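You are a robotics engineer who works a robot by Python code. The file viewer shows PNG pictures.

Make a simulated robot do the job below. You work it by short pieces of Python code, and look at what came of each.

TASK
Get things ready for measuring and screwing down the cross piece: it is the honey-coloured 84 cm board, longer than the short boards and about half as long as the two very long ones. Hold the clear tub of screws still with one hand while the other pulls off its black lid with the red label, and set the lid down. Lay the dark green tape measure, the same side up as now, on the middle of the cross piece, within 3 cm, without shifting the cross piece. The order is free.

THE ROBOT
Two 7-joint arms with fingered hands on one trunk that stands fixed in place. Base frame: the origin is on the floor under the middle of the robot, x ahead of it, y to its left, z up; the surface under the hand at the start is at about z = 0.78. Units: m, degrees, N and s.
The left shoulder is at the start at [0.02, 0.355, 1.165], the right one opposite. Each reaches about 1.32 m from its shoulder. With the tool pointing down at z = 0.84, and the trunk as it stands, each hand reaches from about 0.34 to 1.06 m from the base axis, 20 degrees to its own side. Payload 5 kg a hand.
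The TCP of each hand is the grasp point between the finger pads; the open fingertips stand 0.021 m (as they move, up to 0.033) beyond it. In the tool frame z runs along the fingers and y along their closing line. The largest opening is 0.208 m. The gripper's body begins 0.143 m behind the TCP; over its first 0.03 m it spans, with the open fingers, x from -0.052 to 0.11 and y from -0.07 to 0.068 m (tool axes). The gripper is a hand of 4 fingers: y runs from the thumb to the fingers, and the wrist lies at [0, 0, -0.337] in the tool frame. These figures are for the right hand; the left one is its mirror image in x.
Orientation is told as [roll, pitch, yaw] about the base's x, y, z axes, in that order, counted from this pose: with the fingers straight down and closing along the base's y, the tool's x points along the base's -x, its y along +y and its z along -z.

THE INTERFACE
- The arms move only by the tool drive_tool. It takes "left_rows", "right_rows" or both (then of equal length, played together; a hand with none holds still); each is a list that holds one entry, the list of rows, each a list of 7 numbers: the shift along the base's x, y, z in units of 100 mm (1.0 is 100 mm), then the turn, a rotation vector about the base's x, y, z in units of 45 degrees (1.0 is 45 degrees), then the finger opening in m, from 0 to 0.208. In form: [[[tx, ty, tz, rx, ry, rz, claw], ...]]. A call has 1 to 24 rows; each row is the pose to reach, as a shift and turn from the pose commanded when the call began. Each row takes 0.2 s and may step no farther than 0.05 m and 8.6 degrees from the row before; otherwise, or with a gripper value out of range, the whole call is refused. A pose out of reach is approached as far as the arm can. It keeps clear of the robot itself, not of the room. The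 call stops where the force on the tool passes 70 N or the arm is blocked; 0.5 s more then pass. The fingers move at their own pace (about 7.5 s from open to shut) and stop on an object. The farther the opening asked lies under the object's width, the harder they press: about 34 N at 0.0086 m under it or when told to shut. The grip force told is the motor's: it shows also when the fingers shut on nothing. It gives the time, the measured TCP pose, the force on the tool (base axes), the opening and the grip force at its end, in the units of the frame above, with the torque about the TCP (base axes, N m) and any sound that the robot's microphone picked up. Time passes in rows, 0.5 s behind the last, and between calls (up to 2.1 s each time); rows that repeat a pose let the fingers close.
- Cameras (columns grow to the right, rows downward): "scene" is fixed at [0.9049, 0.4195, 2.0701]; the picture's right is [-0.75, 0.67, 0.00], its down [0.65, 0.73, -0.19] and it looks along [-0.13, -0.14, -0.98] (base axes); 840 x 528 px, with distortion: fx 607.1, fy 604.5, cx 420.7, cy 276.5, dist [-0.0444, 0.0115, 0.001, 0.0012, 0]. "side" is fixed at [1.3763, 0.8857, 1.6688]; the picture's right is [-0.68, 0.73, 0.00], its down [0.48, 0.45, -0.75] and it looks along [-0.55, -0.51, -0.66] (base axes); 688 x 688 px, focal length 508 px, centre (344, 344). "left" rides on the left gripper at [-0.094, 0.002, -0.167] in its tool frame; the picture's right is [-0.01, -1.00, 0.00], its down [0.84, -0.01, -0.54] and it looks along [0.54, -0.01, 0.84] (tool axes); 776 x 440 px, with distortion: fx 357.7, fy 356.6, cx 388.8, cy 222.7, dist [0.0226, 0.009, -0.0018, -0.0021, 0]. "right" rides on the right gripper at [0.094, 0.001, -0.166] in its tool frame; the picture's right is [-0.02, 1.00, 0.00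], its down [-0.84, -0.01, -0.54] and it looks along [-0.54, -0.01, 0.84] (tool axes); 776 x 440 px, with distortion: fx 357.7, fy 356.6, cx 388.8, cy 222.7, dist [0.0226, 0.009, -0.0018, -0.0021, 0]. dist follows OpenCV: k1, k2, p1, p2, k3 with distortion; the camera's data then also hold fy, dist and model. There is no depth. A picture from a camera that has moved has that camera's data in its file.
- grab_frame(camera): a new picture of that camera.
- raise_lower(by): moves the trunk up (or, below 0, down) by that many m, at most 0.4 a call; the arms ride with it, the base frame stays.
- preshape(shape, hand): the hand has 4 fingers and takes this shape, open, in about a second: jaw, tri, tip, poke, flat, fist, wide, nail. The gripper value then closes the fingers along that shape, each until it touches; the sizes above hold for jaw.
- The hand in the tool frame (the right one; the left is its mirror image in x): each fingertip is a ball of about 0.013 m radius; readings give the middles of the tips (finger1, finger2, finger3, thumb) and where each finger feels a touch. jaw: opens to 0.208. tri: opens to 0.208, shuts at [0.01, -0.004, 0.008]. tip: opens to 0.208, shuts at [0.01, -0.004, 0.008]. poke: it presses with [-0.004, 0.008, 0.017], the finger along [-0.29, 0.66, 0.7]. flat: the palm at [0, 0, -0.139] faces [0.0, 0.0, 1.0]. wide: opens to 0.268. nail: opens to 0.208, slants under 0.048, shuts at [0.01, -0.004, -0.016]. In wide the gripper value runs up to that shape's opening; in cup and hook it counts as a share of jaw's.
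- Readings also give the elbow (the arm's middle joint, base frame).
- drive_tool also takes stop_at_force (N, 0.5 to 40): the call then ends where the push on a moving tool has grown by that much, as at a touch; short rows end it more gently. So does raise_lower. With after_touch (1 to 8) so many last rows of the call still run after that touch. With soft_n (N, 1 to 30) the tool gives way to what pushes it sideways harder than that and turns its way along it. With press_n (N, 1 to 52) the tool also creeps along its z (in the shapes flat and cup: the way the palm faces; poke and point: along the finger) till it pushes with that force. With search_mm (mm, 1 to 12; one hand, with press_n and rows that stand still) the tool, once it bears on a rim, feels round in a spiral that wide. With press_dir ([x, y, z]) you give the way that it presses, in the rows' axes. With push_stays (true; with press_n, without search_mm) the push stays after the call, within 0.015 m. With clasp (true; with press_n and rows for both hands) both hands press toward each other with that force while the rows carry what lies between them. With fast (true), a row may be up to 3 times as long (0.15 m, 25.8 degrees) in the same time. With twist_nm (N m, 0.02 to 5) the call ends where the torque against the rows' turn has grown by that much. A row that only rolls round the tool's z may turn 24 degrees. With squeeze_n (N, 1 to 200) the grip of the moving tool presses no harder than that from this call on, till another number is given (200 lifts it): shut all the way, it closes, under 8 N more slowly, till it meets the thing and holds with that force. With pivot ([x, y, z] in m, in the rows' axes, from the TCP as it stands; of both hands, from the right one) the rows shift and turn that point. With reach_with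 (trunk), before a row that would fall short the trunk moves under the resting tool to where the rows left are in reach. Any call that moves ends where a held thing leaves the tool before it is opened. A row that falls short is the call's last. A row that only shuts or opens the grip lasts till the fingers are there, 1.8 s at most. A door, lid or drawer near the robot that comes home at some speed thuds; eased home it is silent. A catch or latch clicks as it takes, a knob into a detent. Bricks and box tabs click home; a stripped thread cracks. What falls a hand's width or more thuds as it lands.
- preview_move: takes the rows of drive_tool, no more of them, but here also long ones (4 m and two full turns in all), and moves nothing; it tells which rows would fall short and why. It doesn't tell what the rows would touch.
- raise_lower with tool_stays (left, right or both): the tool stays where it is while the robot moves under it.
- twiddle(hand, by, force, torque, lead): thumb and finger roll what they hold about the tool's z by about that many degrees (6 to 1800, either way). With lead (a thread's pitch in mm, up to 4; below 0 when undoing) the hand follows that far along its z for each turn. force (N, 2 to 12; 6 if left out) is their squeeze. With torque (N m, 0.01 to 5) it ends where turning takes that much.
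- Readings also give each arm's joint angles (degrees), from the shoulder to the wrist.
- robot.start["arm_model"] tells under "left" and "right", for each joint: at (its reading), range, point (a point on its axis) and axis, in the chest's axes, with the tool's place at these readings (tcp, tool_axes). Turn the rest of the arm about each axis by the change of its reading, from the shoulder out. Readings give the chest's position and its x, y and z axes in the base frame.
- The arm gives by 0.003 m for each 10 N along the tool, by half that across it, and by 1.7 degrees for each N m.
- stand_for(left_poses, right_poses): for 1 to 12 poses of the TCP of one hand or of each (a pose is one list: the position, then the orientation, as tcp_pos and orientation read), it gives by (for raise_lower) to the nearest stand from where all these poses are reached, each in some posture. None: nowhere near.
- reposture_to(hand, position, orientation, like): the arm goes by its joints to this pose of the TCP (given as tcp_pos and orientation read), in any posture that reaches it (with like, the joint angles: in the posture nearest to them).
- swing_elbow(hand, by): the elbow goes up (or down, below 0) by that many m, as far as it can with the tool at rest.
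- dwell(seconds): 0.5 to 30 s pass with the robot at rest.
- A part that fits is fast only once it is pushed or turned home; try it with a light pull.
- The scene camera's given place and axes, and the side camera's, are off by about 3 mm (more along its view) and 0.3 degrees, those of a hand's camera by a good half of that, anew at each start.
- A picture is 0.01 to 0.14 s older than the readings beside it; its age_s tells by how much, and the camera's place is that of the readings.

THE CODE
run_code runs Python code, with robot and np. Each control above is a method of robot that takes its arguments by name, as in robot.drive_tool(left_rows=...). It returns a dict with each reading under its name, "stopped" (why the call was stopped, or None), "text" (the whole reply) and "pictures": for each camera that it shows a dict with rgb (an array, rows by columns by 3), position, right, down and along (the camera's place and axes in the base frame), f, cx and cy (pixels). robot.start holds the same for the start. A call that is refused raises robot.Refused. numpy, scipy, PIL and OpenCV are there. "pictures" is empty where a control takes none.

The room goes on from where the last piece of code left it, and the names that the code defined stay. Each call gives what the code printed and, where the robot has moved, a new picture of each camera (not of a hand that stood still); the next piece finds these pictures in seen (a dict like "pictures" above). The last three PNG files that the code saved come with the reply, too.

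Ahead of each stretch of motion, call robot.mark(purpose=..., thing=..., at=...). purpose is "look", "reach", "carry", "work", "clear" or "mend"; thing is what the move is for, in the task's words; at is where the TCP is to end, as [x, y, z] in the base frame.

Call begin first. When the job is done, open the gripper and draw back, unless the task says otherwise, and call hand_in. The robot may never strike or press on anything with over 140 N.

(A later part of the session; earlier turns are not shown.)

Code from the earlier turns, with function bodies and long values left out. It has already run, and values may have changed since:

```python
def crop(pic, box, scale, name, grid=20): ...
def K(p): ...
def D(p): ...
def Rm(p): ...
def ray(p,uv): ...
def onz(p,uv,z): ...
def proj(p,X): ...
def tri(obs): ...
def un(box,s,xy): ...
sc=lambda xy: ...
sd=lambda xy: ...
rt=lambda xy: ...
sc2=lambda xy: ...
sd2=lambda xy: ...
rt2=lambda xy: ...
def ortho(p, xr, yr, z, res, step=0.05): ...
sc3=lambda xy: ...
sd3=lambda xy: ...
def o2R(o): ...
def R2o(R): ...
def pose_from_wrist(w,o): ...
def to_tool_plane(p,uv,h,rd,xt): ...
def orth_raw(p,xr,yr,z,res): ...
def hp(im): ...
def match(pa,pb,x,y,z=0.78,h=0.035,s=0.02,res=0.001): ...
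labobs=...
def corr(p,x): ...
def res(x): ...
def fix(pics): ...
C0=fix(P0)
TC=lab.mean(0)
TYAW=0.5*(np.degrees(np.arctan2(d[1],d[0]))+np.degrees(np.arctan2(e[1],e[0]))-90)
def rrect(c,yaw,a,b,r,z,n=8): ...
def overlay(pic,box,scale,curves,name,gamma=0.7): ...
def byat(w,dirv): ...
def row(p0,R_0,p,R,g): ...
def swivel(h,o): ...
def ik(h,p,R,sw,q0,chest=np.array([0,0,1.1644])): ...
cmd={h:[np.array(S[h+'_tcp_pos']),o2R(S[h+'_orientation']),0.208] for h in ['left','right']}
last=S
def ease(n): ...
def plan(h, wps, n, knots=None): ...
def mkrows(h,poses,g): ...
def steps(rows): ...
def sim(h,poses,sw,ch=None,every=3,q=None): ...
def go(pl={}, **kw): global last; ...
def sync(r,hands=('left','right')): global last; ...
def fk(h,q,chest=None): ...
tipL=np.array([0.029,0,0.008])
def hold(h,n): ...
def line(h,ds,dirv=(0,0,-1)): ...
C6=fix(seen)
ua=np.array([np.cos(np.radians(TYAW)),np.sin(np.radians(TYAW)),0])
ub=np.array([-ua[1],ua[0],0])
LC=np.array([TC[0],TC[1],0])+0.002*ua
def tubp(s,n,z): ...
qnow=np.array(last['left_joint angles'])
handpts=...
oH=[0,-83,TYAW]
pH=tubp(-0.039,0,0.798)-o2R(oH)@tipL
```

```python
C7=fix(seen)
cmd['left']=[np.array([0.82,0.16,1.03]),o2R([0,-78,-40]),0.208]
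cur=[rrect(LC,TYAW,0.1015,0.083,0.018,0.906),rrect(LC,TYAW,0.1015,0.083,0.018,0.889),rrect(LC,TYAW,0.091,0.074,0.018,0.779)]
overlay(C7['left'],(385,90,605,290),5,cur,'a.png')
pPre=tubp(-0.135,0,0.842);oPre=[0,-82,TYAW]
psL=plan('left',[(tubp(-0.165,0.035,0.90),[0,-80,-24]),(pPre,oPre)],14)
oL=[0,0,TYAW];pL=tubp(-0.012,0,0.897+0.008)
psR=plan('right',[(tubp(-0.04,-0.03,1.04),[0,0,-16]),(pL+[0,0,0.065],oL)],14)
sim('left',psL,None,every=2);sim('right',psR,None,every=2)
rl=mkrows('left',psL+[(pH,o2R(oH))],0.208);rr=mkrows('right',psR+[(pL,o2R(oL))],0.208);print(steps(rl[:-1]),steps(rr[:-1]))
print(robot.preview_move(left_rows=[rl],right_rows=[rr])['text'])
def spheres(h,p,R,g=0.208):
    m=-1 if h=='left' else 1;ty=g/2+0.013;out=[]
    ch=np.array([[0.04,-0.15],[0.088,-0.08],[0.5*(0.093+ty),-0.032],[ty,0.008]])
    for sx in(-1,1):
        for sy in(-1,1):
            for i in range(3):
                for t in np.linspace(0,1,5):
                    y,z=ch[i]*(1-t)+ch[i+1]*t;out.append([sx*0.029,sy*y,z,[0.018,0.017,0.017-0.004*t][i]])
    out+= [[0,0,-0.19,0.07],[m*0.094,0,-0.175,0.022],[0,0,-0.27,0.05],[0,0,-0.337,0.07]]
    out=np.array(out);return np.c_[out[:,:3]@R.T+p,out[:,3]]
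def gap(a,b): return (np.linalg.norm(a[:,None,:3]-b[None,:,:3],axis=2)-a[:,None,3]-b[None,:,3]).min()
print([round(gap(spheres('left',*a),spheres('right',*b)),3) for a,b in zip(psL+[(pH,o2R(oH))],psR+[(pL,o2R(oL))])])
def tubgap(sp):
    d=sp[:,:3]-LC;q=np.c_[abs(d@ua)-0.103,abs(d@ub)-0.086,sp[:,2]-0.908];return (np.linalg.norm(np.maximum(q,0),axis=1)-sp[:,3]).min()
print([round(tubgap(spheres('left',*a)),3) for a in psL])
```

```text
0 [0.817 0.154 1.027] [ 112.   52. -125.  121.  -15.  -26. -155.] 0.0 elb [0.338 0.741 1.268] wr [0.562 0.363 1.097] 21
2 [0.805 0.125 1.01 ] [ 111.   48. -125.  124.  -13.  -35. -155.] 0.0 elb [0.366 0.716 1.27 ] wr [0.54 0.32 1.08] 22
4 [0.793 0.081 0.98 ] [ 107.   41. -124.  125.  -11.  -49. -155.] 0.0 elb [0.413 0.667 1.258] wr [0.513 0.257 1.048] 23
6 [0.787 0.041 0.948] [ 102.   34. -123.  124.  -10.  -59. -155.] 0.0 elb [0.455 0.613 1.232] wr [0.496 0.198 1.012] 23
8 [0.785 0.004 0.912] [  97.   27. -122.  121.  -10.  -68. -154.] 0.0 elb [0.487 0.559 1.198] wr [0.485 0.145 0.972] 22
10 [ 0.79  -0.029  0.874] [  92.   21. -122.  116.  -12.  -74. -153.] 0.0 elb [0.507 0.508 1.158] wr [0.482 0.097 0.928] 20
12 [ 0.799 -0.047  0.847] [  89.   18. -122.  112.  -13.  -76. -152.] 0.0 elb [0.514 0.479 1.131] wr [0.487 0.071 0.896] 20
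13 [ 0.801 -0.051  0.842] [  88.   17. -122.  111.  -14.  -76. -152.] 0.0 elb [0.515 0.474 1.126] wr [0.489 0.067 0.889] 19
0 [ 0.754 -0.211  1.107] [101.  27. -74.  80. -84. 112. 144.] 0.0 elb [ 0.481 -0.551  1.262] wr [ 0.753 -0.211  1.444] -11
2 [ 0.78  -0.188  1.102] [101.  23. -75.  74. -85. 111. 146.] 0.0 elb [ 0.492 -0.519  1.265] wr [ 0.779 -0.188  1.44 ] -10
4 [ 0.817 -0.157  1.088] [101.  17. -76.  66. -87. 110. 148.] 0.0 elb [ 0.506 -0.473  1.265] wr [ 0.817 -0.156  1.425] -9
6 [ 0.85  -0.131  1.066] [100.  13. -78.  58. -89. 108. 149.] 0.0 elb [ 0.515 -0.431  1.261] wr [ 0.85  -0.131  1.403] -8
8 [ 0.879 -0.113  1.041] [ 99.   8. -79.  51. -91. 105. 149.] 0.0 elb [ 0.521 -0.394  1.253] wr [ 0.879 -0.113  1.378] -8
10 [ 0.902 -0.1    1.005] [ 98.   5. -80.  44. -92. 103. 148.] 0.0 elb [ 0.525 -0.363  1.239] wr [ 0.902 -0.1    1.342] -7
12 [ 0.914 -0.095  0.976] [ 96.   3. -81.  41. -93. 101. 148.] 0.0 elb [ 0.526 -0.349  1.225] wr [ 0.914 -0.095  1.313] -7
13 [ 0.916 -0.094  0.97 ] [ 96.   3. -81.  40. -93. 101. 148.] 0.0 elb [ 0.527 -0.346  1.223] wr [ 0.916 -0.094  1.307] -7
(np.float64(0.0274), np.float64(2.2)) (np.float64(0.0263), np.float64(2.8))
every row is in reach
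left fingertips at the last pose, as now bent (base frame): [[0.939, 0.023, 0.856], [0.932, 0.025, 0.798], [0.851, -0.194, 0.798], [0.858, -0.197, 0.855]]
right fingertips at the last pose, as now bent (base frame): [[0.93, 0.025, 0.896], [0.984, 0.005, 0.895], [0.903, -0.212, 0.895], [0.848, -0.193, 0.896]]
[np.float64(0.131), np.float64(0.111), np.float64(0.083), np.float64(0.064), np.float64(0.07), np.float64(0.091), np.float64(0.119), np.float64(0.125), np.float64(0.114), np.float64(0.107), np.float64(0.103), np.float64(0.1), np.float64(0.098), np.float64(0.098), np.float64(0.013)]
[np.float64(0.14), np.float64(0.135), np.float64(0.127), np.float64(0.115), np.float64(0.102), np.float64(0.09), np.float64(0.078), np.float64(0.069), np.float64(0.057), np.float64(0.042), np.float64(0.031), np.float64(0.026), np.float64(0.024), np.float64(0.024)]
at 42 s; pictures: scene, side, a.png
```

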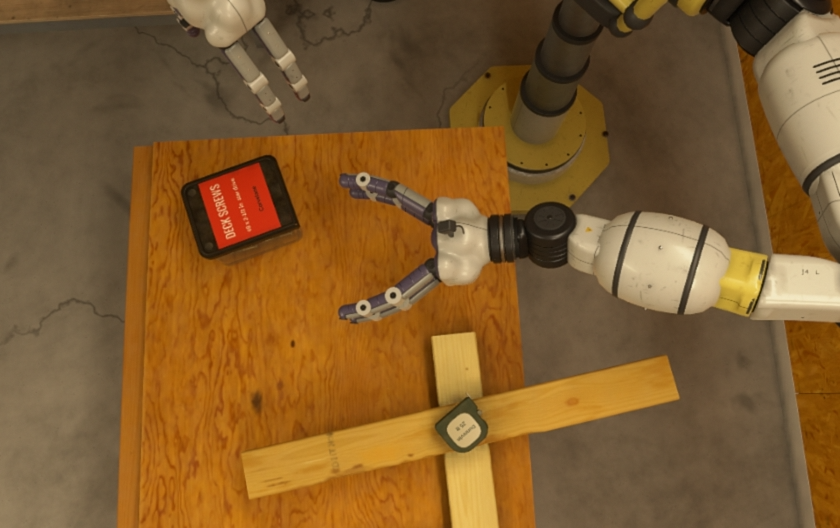

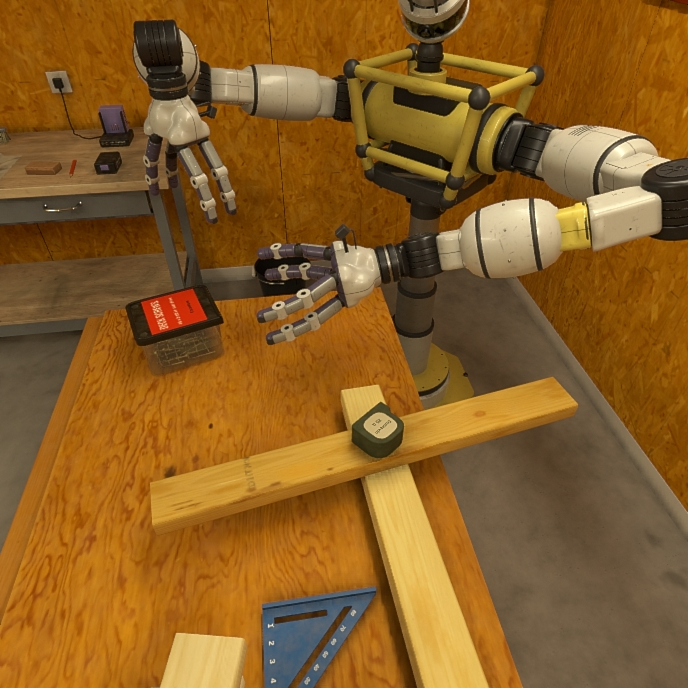

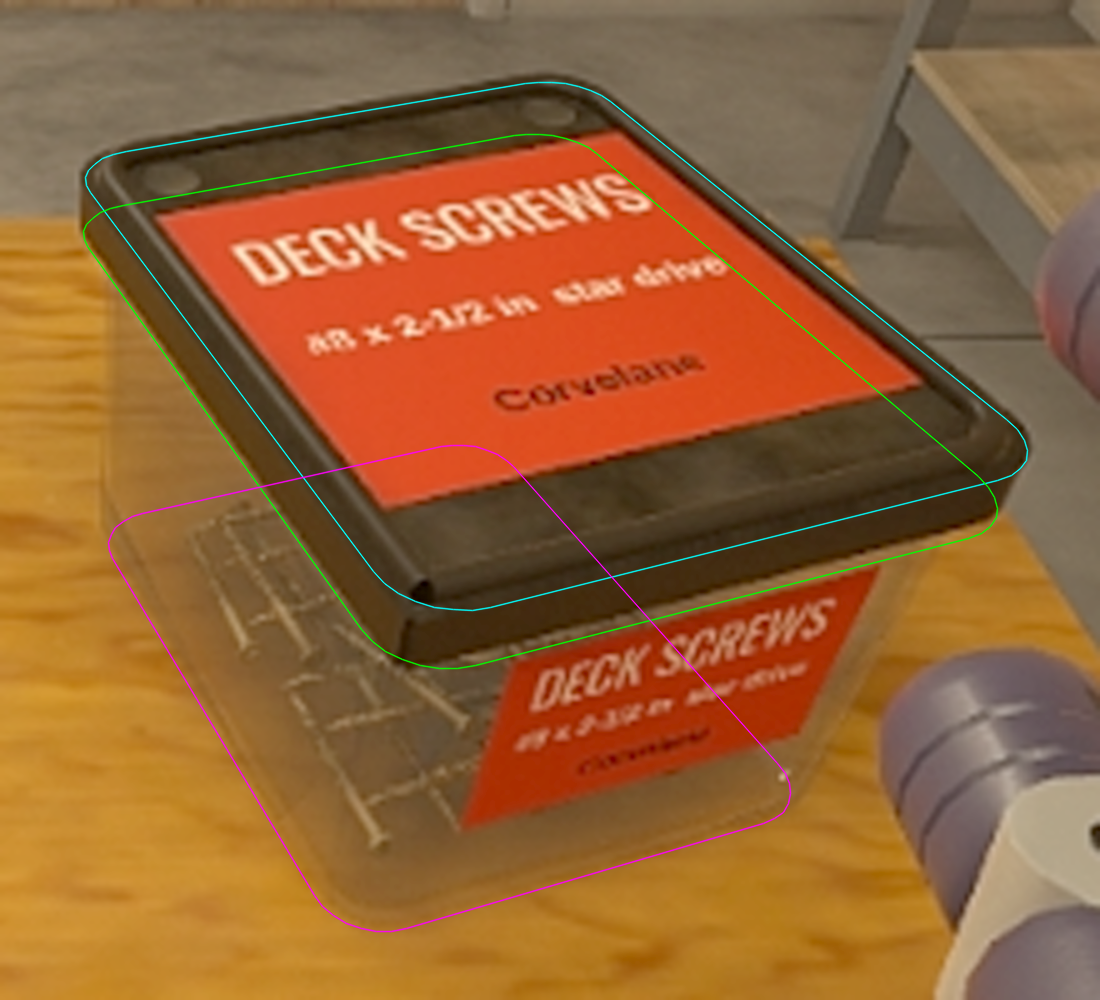

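```python
cmd['right']=[np.array(last['right_tcp_pos']),o2R(last['right_orientation']),0.208]
psL=plan('left',[(tubp(-0.165,0.035,0.90),[0,-80,-24]),(pPre,oPre)],12)
psR=plan('right',[(tubp(-0.04,-0.03,1.04),[0,0,-16]),(pL+[0,0,0.055],oL)],12)
robot.mark(purpose='reach',thing='clear tub of screws',at=[float(v) for v in pH])
r=go({'left':(psL,0.208),'right':(psR,0.2)})
```

```text
time: 45.3
left_tcp_pos: [0.8015, -0.05, 0.8421]
left_orientation: [1.5, -82.0, -21.9]
left_ft_force: [-0.3, 0.6, -0.3]
left_moment: [0.01, -0.04, -0.04]
left_gripper_width: 0.2079
left_finger_force: 0.0
left_shape: jaw
left_fingertips: [[-0.0289, 0.1171, 0.0077], [0.0288, 0.1174, 0.0075], [0.0291, -0.1172, 0.0095], [-0.0285, -0.1171, 0.0094]]
left_joint angles: [87.6, 17.0, -121.6, 111.2, -13.9, -76.1, -152.3]
left_elbow: [0.5168, 0.474, 1.1257]
right_tcp_pos: [0.916, -0.0925, 0.9586]
right_orientation: [-0.1, 0.0, -20.5]
right_ft_force: [0.9, -0.3, 1.0]
right_moment: [-0.01, -0.03, 0.02]
right_gripper_width: 0.197
right_finger_force: 0.1
right_shape: jaw
right_fingertips: [[0.0289, 0.1131, 0.0082], [-0.0295, 0.1137, 0.0077], [-0.029, -0.1111, 0.0081], [0.0289, -0.1127, 0.008]]
right_joint angles: [100.2, 3.7, -95.0, 41.6, -80.1, 94.7, 148.3]
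right_elbow: [0.5246, -0.35, 1.2513]
left joints allow a turn about the tool's z of: [50.0, -330.0]
right joints allow a turn about the tool's z of: [20.0, -320.0]
trunk travel left (down, up): [-0.543, 0.078]
chest position: [0.0006, 0.0005, 1.1666]
chest axes: [[1.0, 0.0, -0.0018], [0.0, 1.0, 0.0001], [0.0018, -0.0001, 1.0]]
at 45 s; pictures: scene, right, left, side
```

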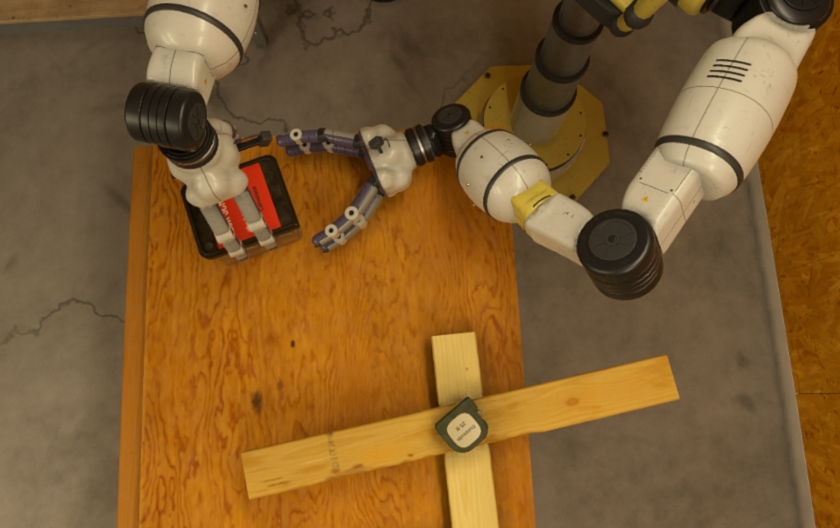

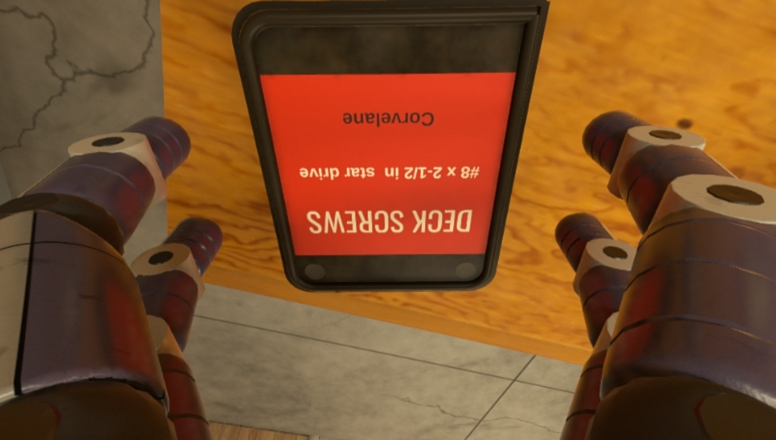

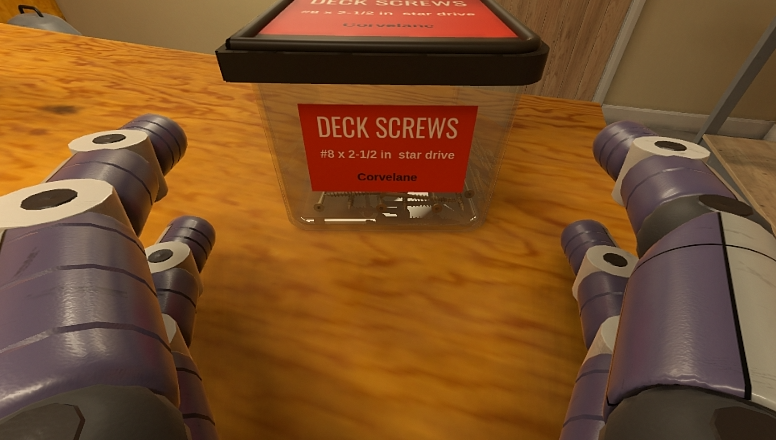

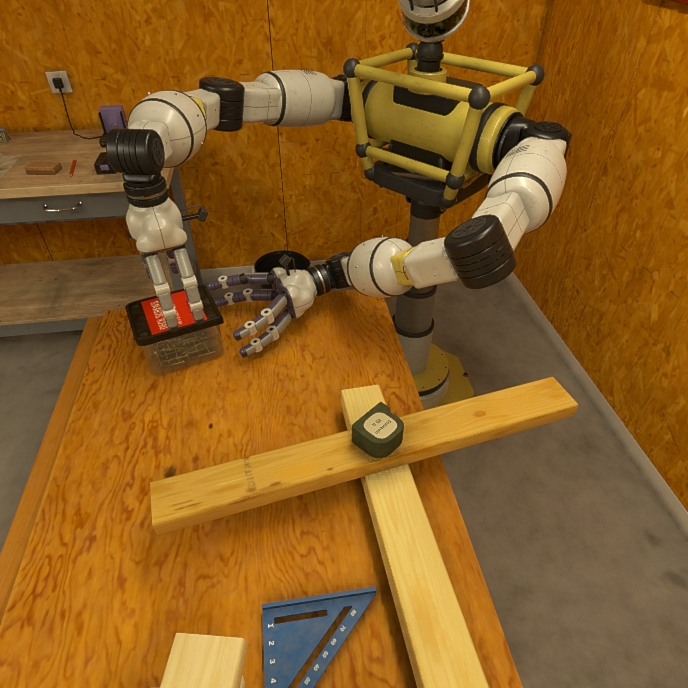

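```python
C8=fix(seen)
def tubc(X): d=np.array(X)-LC; return np.array([d@ua,d@ub,X[2]])
def on_s(p,uv,s):
    o,d=ray(p,uv);return tubc(o+d*(s-(o-LC)@ua)/(d@ua))
np.set_printoptions(precision=4)
for o,uv in zip(labobs,[(295.5,255),(259.5,74.5),(515.5,72),(485,253.5),(315,272),(465.5,271)]):
    X,e=tri([(C8['right'],uv)]+[(C0[k],u) for k,u in o]);print(tubc(X),e,tubc(onz(C8['right'],uv,0.9066)))
cur=[rrect(LC,TYAW,0.1015,0.083,0.018,0.906),rrect(LC,TYAW,0.1015,0.083,0.018,0.890),rrect(LC,TYAW,0.091,0.074,0.018,0.779),rrect(LC,TYAW,0.095,0.078,0.018,0.856)]
overlay(C8['left'],(190,0,580,250),3,cur,'a.png');overlay(C8['right'],(200,0,580,310),3,cur[:2],'b.png')
for uv in [(385,55),(385,84),(385,40),(385,229)]: print(on_s(C8['left'],uv,-0.1015),on_s(C8['left'],uv,-0.091))
```

```text
[ 0.0638 -0.0725  0.9058] [[0.2, 0.2], [-0.2, 0.0], [0.2, 0.0], [-0.1, -0.0]] [ 0.0629 -0.0723  0.9066]
[-0.0679 -0.0725  0.9065] [[-0.1, -0.7], [0.2, -0.1], [-0.3, 0.1], [0.2, 0.1]] [-0.0676 -0.0725  0.9066]
[-0.0675  0.0727  0.9076] [[-1.2, 0.3], [-0.3, -0.0], [0.3, 0.1], [0.5, 0.2]] [-0.0675  0.0737  0.9066]
[0.0635 0.073  0.9067] [[-1.2, 0.5], [-0.2, -0.1], [0.1, 0.2], [0.8, 0.0]] [0.063  0.0739 0.9066]
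[ 0.0797 -0.0601  0.9067] [[-0.9, -0.4], [0.2, -0.0], [0.0, 0.2], [0.1, 0.8]] [ 0.0802 -0.0594  0.9066]
[0.0803 0.0601 0.9065] [[-0.7, -0.3], [-0.0, 0.1], [0.1, 0.0], [0.2, 0.4]] [0.0805 0.0607 0.9066]
[-0.1015  0.0022  0.907 ] [-0.091   0.0023  0.9041]
[-0.1015  0.0022  0.8932] [-0.091   0.0022  0.8895]
[-0.1015  0.0022  0.9135] [-0.091   0.0023  0.911 ]
[-0.1015  0.0018  0.7943] [-0.091   0.0019  0.785 ]
at 45 s; pictures: a.png, b.png
```

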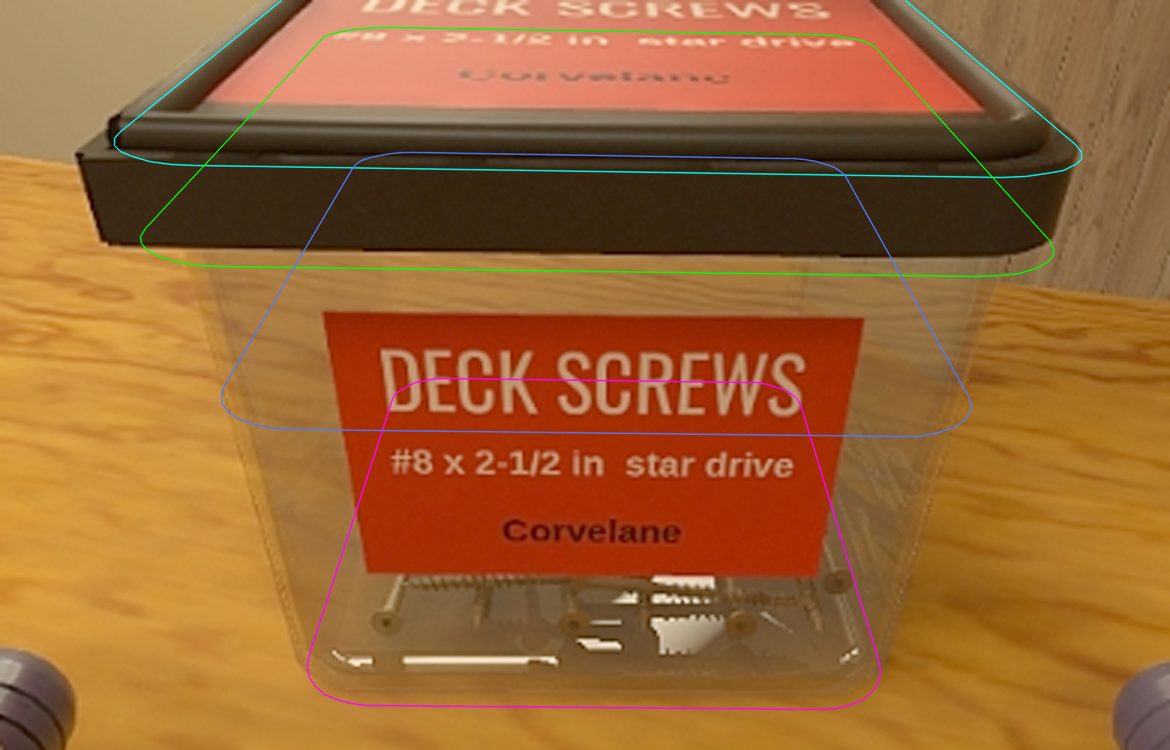

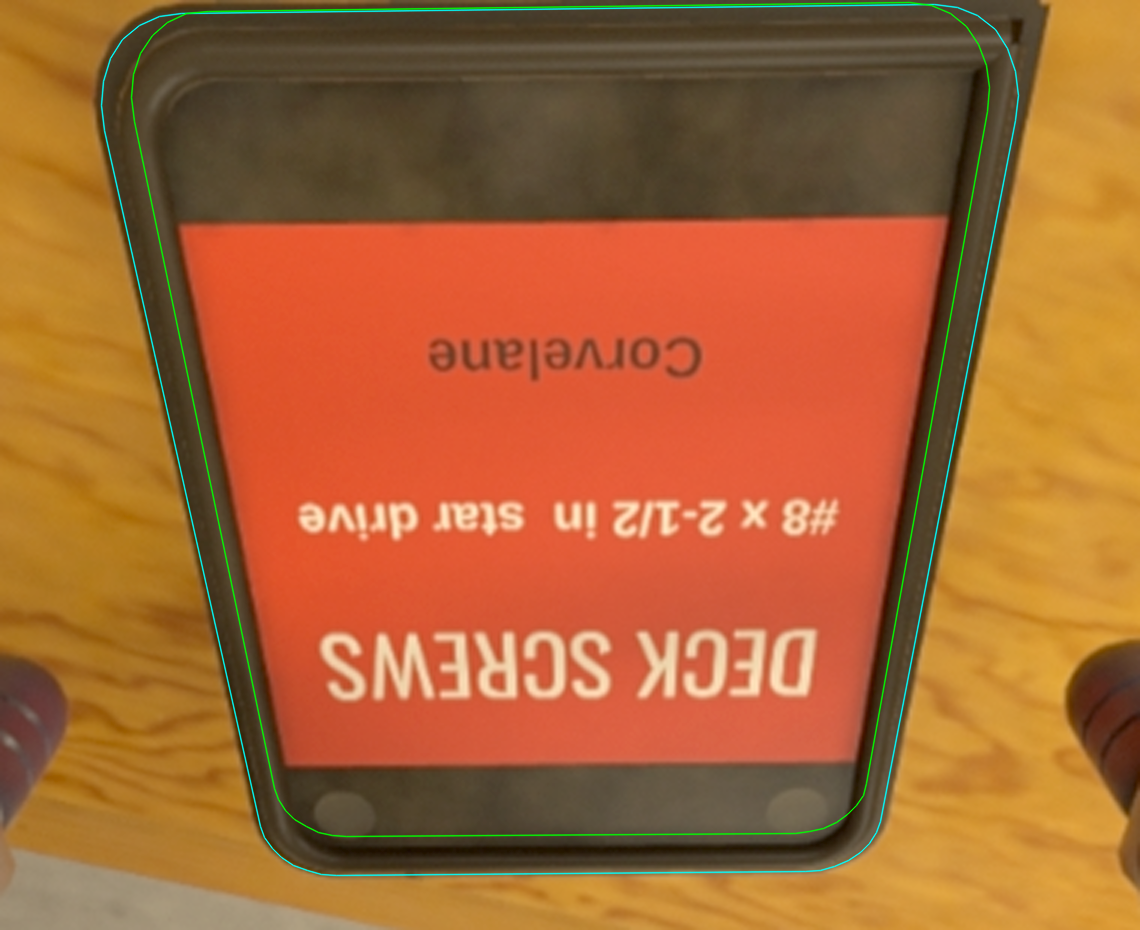

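```python
oH=[0,-82,TYAW];pH=tubp(-0.041,0.0005,0.799)-o2R(oH)@tipL
pL=tubp(-0.012,-0.0005,0.9065)
robot.mark(purpose='reach',thing='clear tub of screws',at=[float(v) for v in pH])
psL=plan('left',[(pH-0.05*ua+[0,0,0.003],oH),(pH,oH)],8)
psR=plan('right',[(pL,oL)],8)
r=go({'left':(psL,[0.208]*5+[0.203,0.197,0.19]),'right':(psR,[0.2]*5+[0.197,0.193,0.19])})
```

```text
time: 47.4
left_tcp_pos: [0.8859, -0.0808, 0.8286]
left_orientation: [1.5, -82.0, -21.9]
left_ft_force: [-0.4, -0.2, 0.5]
left_moment: [-0.04, 0.03, 0.0]
left_gripper_width: 0.1893
left_finger_force: 0.1
left_shape: jaw
left_fingertips: [[-0.0292, 0.0964, 0.011], [0.0289, 0.0983, 0.0113], [0.0294, -0.0983, 0.0111], [-0.0291, -0.1018, 0.0112]]
left_joint angles: [87.3, 12.6, -120.9, 97.7, -12.5, -66.7, -150.1]
left_elbow: [0.5216, 0.4355, 1.1194]
right_tcp_pos: [0.9158, -0.095, 0.9047]
right_orientation: [0.0, 0.0, -20.5]
right_ft_force: [0.0, 0.2, 0.6]
right_moment: [-0.02, -0.06, 0.0]
right_gripper_width: 0.1867
right_finger_force: 0.1
right_shape: jaw
right_fingertips: [[0.0291, 0.1027, 0.0101], [-0.0296, 0.1016, 0.0103], [-0.0285, -0.102, 0.0092], [0.0285, -0.1055, 0.0107]]
right_joint angles: [97.4, 5.0, -95.9, 44.4, -81.2, 91.5, 149.6]
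right_elbow: [0.5263, -0.367, 1.2244]
left joints allow a turn about the tool's z of: [50.0, -300.0]
right joints allow a turn about the tool's z of: [20.0, -320.0]
trunk travel left (down, up): [-0.543, 0.078]
chest position: [0.0012, 0.0004, 1.1634]
chest axes: [[1.0, 0.0, -0.0019], [0.0, 1.0, 0.0001], [0.0019, -0.0001, 1.0]]
at 47 s; pictures: scene, right, left, side
```

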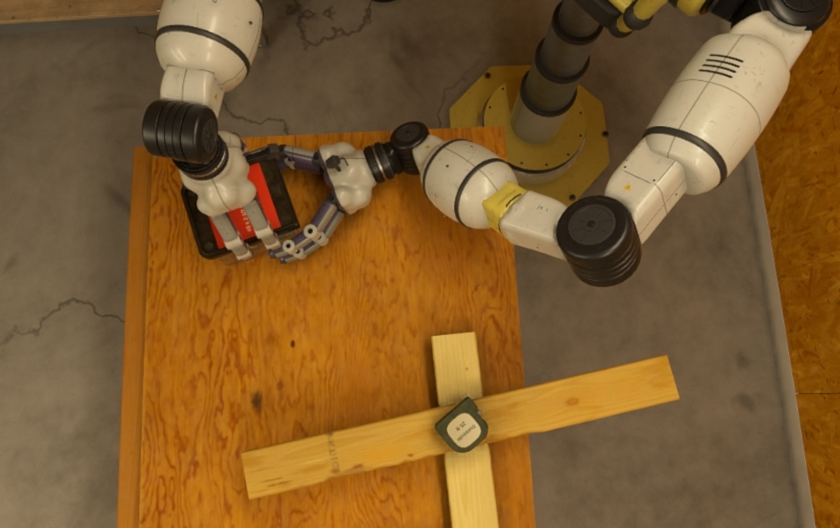

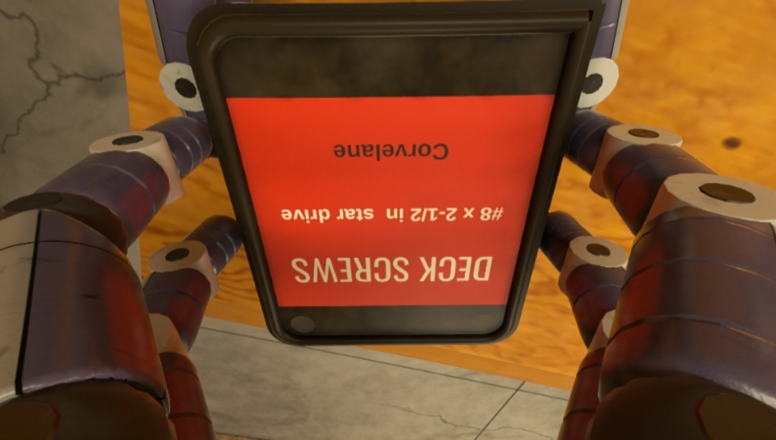

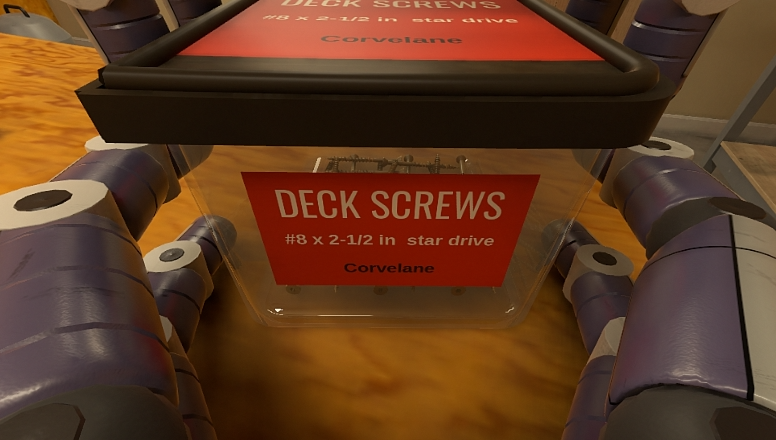

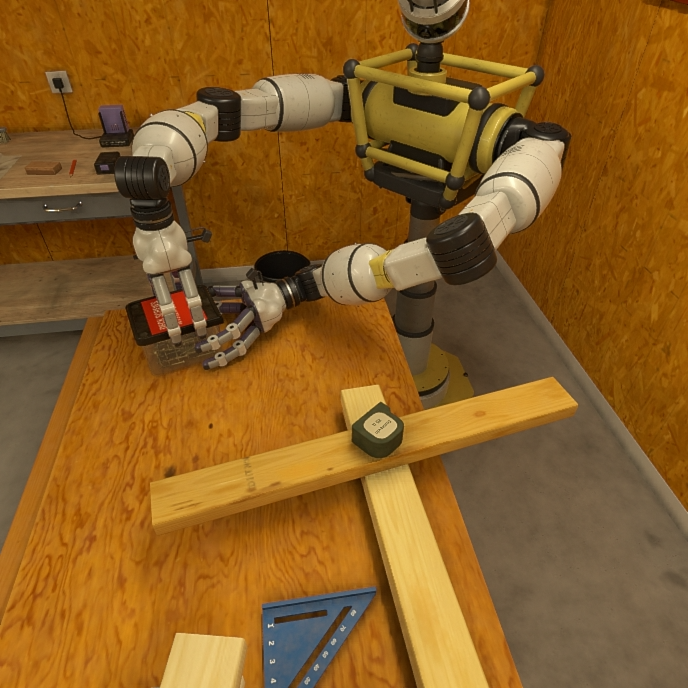

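```python
C9=fix(seen)
robot.mark(purpose='work',thing='clear tub of screws',at=[float(v) for v in pH])
r=go({'left':(hold('left',1),0.13)})
if r['left_finger_force']>10 and not r['stopped']:
    robot.mark(purpose='reach',thing='black lid with the red label',at=[float(v) for v in pL])
    r=go({'right':(hold('right',1),0.145)})
```

```text
time: 48.7
left_tcp_pos: [0.8857, -0.0804, 0.8284]
left_orientation: [0.8, -82.2, -21.3]
left_ft_force: [0.3, 0.1, -0.8]
left_mean force: [0.14, 0.06, 0.13]
left_moment: [-0.1, -0.09, 0.06]
left_gripper_width: 0.1454
left_finger_force: 33.8
left_shape: jaw
left_fingertips: [[-0.0296, 0.0846, 0.0089], [0.0288, 0.0833, 0.0077], [0.0286, -0.0862, 0.0085], [-0.0287, -0.087, 0.0092]]
left_touch: [[-0.0293, 0.0763, 0.0085], [0.0298, 0.0746, 0.0082], [0.0295, -0.0767, 0.0077], [-0.0294, -0.0781, 0.0077]]
left_joint angles: [87.2, 12.6, -120.9, 97.8, -12.8, -66.8, -150.0]
left_elbow: [0.5236, 0.4368, 1.12]
right_tcp_pos: [0.9158, -0.0937, 0.9064]
right_orientation: [0.0, 0.0, -20.4]
right_ft_force: [0.0, 1.5, 0.3]
right_mean force: [0.07, -0.07, 0.06]
right_moment: [0.0, 0.01, 0.0]
right_gripper_width: 0.1885
right_finger_force: 0.0
right_shape: jaw
right_fingertips: [[0.0283, 0.1087, 0.0088], [-0.0292, 0.1081, 0.0082], [-0.0285, -0.1079, 0.0097], [0.0288, -0.108, 0.0094]]
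right_joint angles: [97.4, 4.9, -95.9, 44.2, -81.2, 91.6, 149.5]
right_elbow: [0.5265, -0.3625, 1.2257]
left joints allow a turn about the tool's z of: [50.0, -300.0]
trunk travel left (down, up): [-0.543, 0.078]
chest position: [0.0013, 0.0005, 1.1634]
chest axes: [[1.0, 0.0, -0.002], [0.0, 1.0, 0.0], [0.002, 0.0, 1.0]]
time: 50.0
left_tcp_pos: [0.8862, -0.0826, 0.829]
left_orientation: [1.8, -82.3, -22.3]
left_ft_force: [-0.8, -3.0, 0.0]
left_mean force: [-0.64, -0.61, 0.06]
left_moment: [0.0, -0.09, 0.04]
left_gripper_width: 0.1448
left_finger_force: 34.0
left_shape: jaw
left_fingertips: [[-0.0296, 0.0846, 0.0089], [0.0288, 0.0833, 0.0077], [0.0286, -0.0862, 0.0085], [-0.0287, -0.087, 0.0092]]
left_touch: [[-0.0301, 0.0753, 0.0095], [0.0288, 0.0737, 0.0079], [0.0289, -0.0768, 0.0076], [-0.0303, -0.078, 0.008]]
left_joint angles: [87.2, 12.5, -120.9, 97.7, -12.7, -66.9, -150.1]
left_elbow: [0.5224, 0.4351, 1.1195]
right_tcp_pos: [0.9155, -0.0934, 0.9058]
right_orientation: [0.1, 0.2, -20.5]
right_ft_force: [0.3, 3.2, 0.4]
right_mean force: [0.37, 1.03, -0.29]
right_moment: [0.06, 0.11, -0.06]
right_gripper_width: 0.1629
right_finger_force: 33.7
right_shape: jaw
right_fingertips: [[0.03, 0.0918, 0.0084], [-0.0292, 0.0923, 0.0082], [-0.028, -0.0951, 0.0082], [0.0294, -0.0945, 0.0093]]
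right_touch: [[0.0298, 0.082, 0.0087], [-0.0306, 0.0821, 0.0083], [-0.0289, -0.0862, 0.0086], [0.0299, -0.0864, 0.0072]]
right_joint angles: [97.3, 4.8, -95.8, 43.9, -81.1, 91.6, 149.5]
right_elbow: [0.5292, -0.3627, 1.2243]
right joints allow a turn about the tool's z of: [20.0, -320.0]
trunk travel left (down, up): [-0.543, 0.078]
chest position: [0.0013, 0.0005, 1.1634]
chest axes: [[1.0, 0.0, -0.002], [0.0, 1.0, 0.0], [0.002, 0.0, 1.0]]
at 50 s; pictures: scene, right, left, side
```

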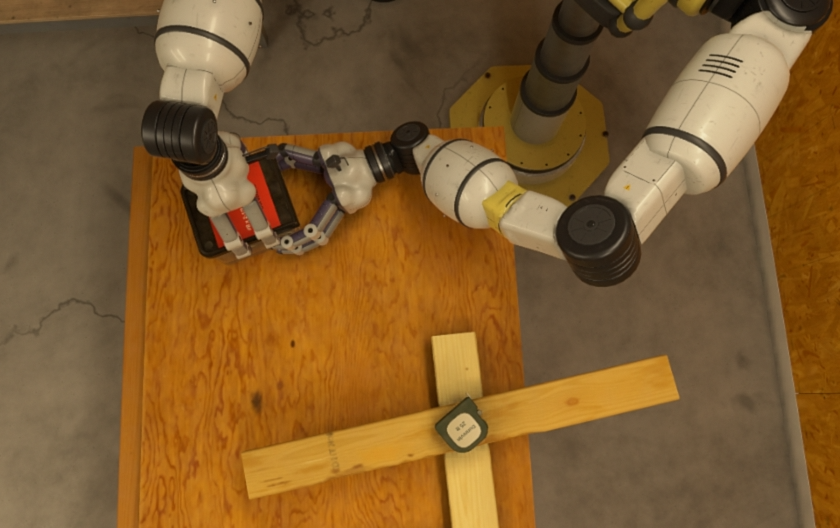

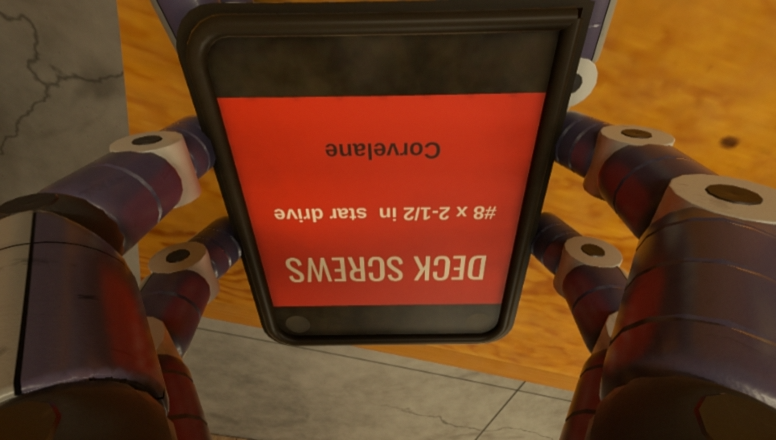

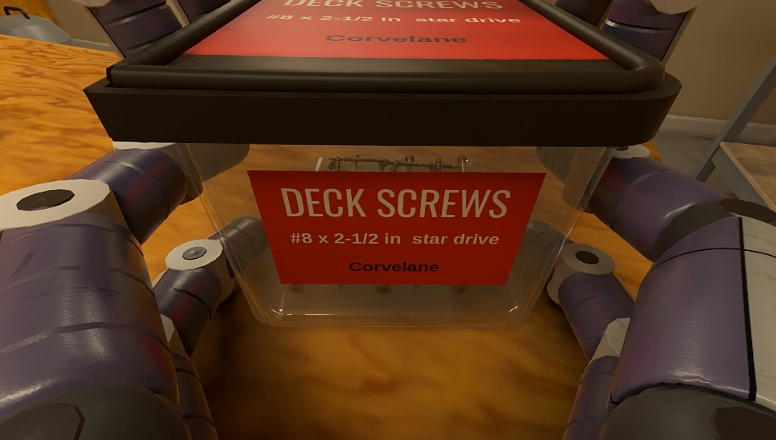

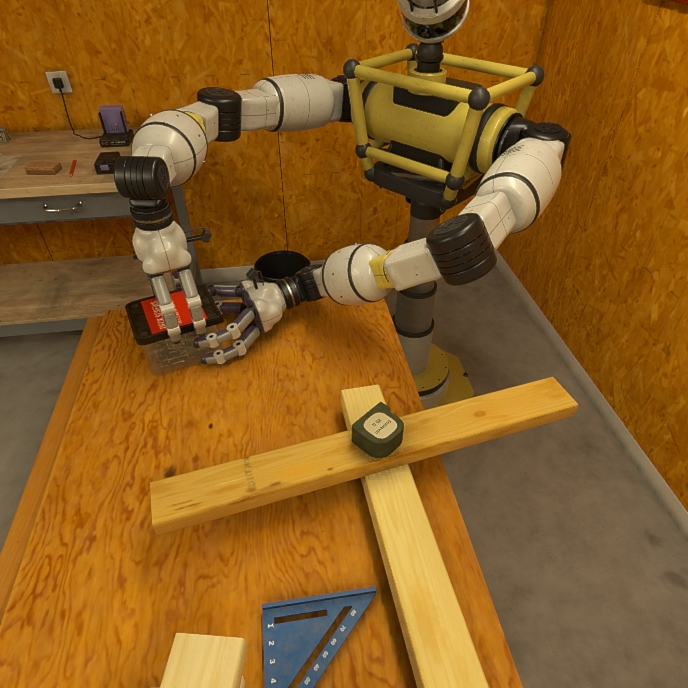

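```python
C10=fix(seen)
robot.mark(purpose='work',thing='black lid with the red label',at=[float(v) for v in pL+[0,0,0.026]])
dR=list(0.002*np.arange(1,14));dL=[0.001,0.002,0.0025]+[0.0025]*10
r=go({'left':(line('left',dL),0.13),'right':(line('right',dR,(0,0,1)),0.145)})
```

```text
time: 53.0
left_tcp_pos: [0.8868, -0.0805, 0.8286]
left_orientation: [0.9, -82.4, -21.4]
left_ft_force: [0.4, 1.3, 4.1]
left_moment: [-0.12, -0.08, 0.02]
left_gripper_width: 0.1447
left_finger_force: 34.2
left_shape: jaw
left_fingertips: [[-0.0296, 0.0846, 0.0089], [0.0295, 0.0835, 0.0079], [0.0286, -0.0862, 0.0085], [-0.0304, -0.087, 0.0084]]
left_touch: [[-0.0304, 0.0758, 0.0084], [0.0289, 0.0739, 0.0078], [0.0289, -0.077, 0.0068], [-0.0296, -0.0784, 0.0081]]
left_joint angles: [87.1, 12.7, -120.9, 97.7, -12.9, -66.8, -149.9]
left_elbow: [0.522, 0.4369, 1.1212]
right_tcp_pos: [0.9153, -0.0933, 0.9322]
right_orientation: [0.0, 0.1, -20.4]
right_ft_force: [0.4, -0.4, -0.2]
right_moment: [0.01, -0.01, -0.01]
right_gripper_width: 0.1502
right_finger_force: 20.7
right_shape: jaw
right_fingertips: [[0.0296, 0.0811, 0.0107], [-0.029, 0.0813, 0.0099], [-0.0296, -0.0873, 0.0103], [0.0283, -0.0888, 0.0108]]
right_touch: [[0.0257, 0.085, 0.0251], [-0.034, 0.0854, 0.0239], [-0.0284, -0.0782, 0.0132], [0.0302, -0.0791, 0.0132]]
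right_joint angles: [98.8, 4.4, -95.4, 43.1, -80.7, 93.1, 149.0]
right_elbow: [0.5261, -0.3596, 1.2358]
left joints allow a turn about the tool's z of: [50.0, -300.0]
right joints allow a turn about the tool's z of: [20.0, -320.0]
trunk travel left (down, up): [-0.543, 0.078]
chest position: [0.0011, 0.0005, 1.1634]
chest axes: [[1.0, 0.0, -0.0018], [0.0, 1.0, 0.0], [0.0018, 0.0, 1.0]]
heard: pop
at 53 s; pictures: scene, right, side
```

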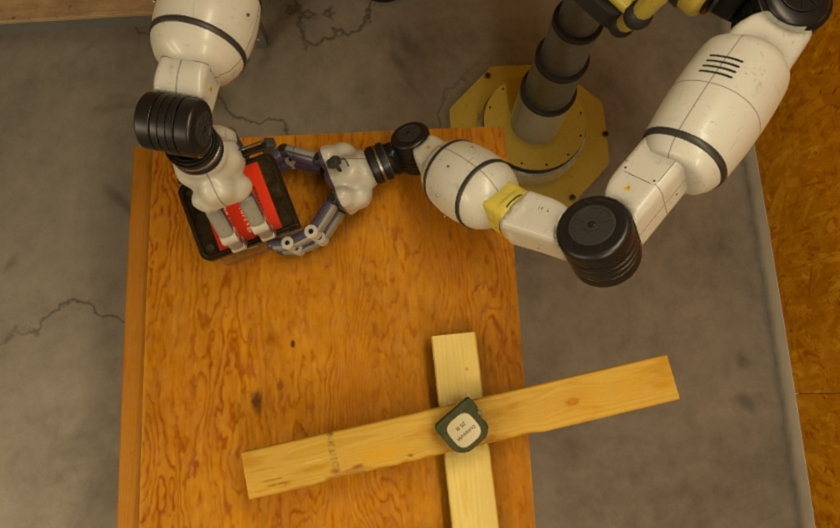

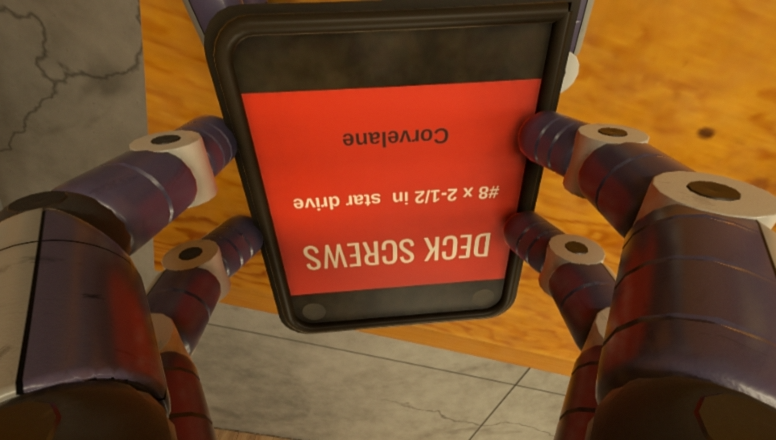

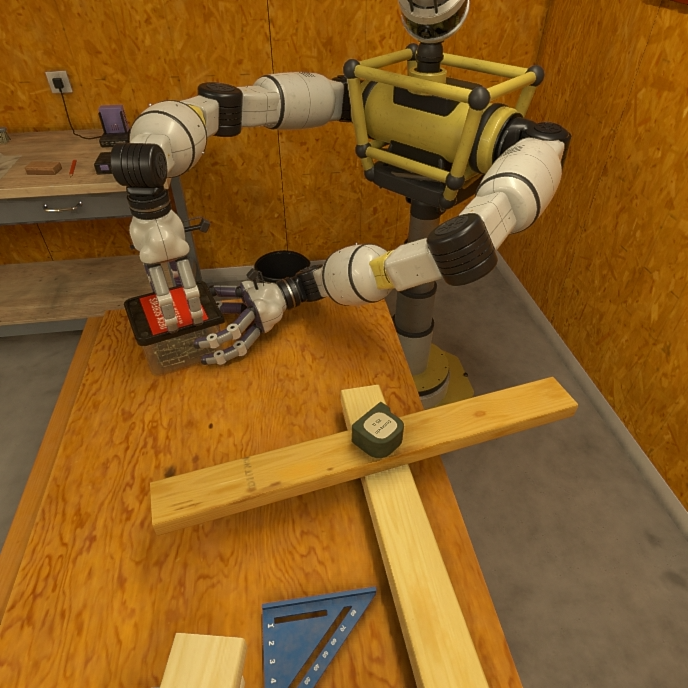

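```python
C11=fix(seen)
g={}
for k in ['left','right','side']:
    rr_=robot.grab_frame(camera=k);g.update(rr_['pictures'])
print(rr_['text'])
C12=fix(g)
crop(C12['left'],(0,0,776,440),2,'a.png',0);crop(C12['right'],(120,0,680,360),2,'b.png',20);crop(C12['side'],(110,250,270,390),6,'c.png',20)
```

```text
taken
at 53 s; pictures: a.png, b.png, c.png
```

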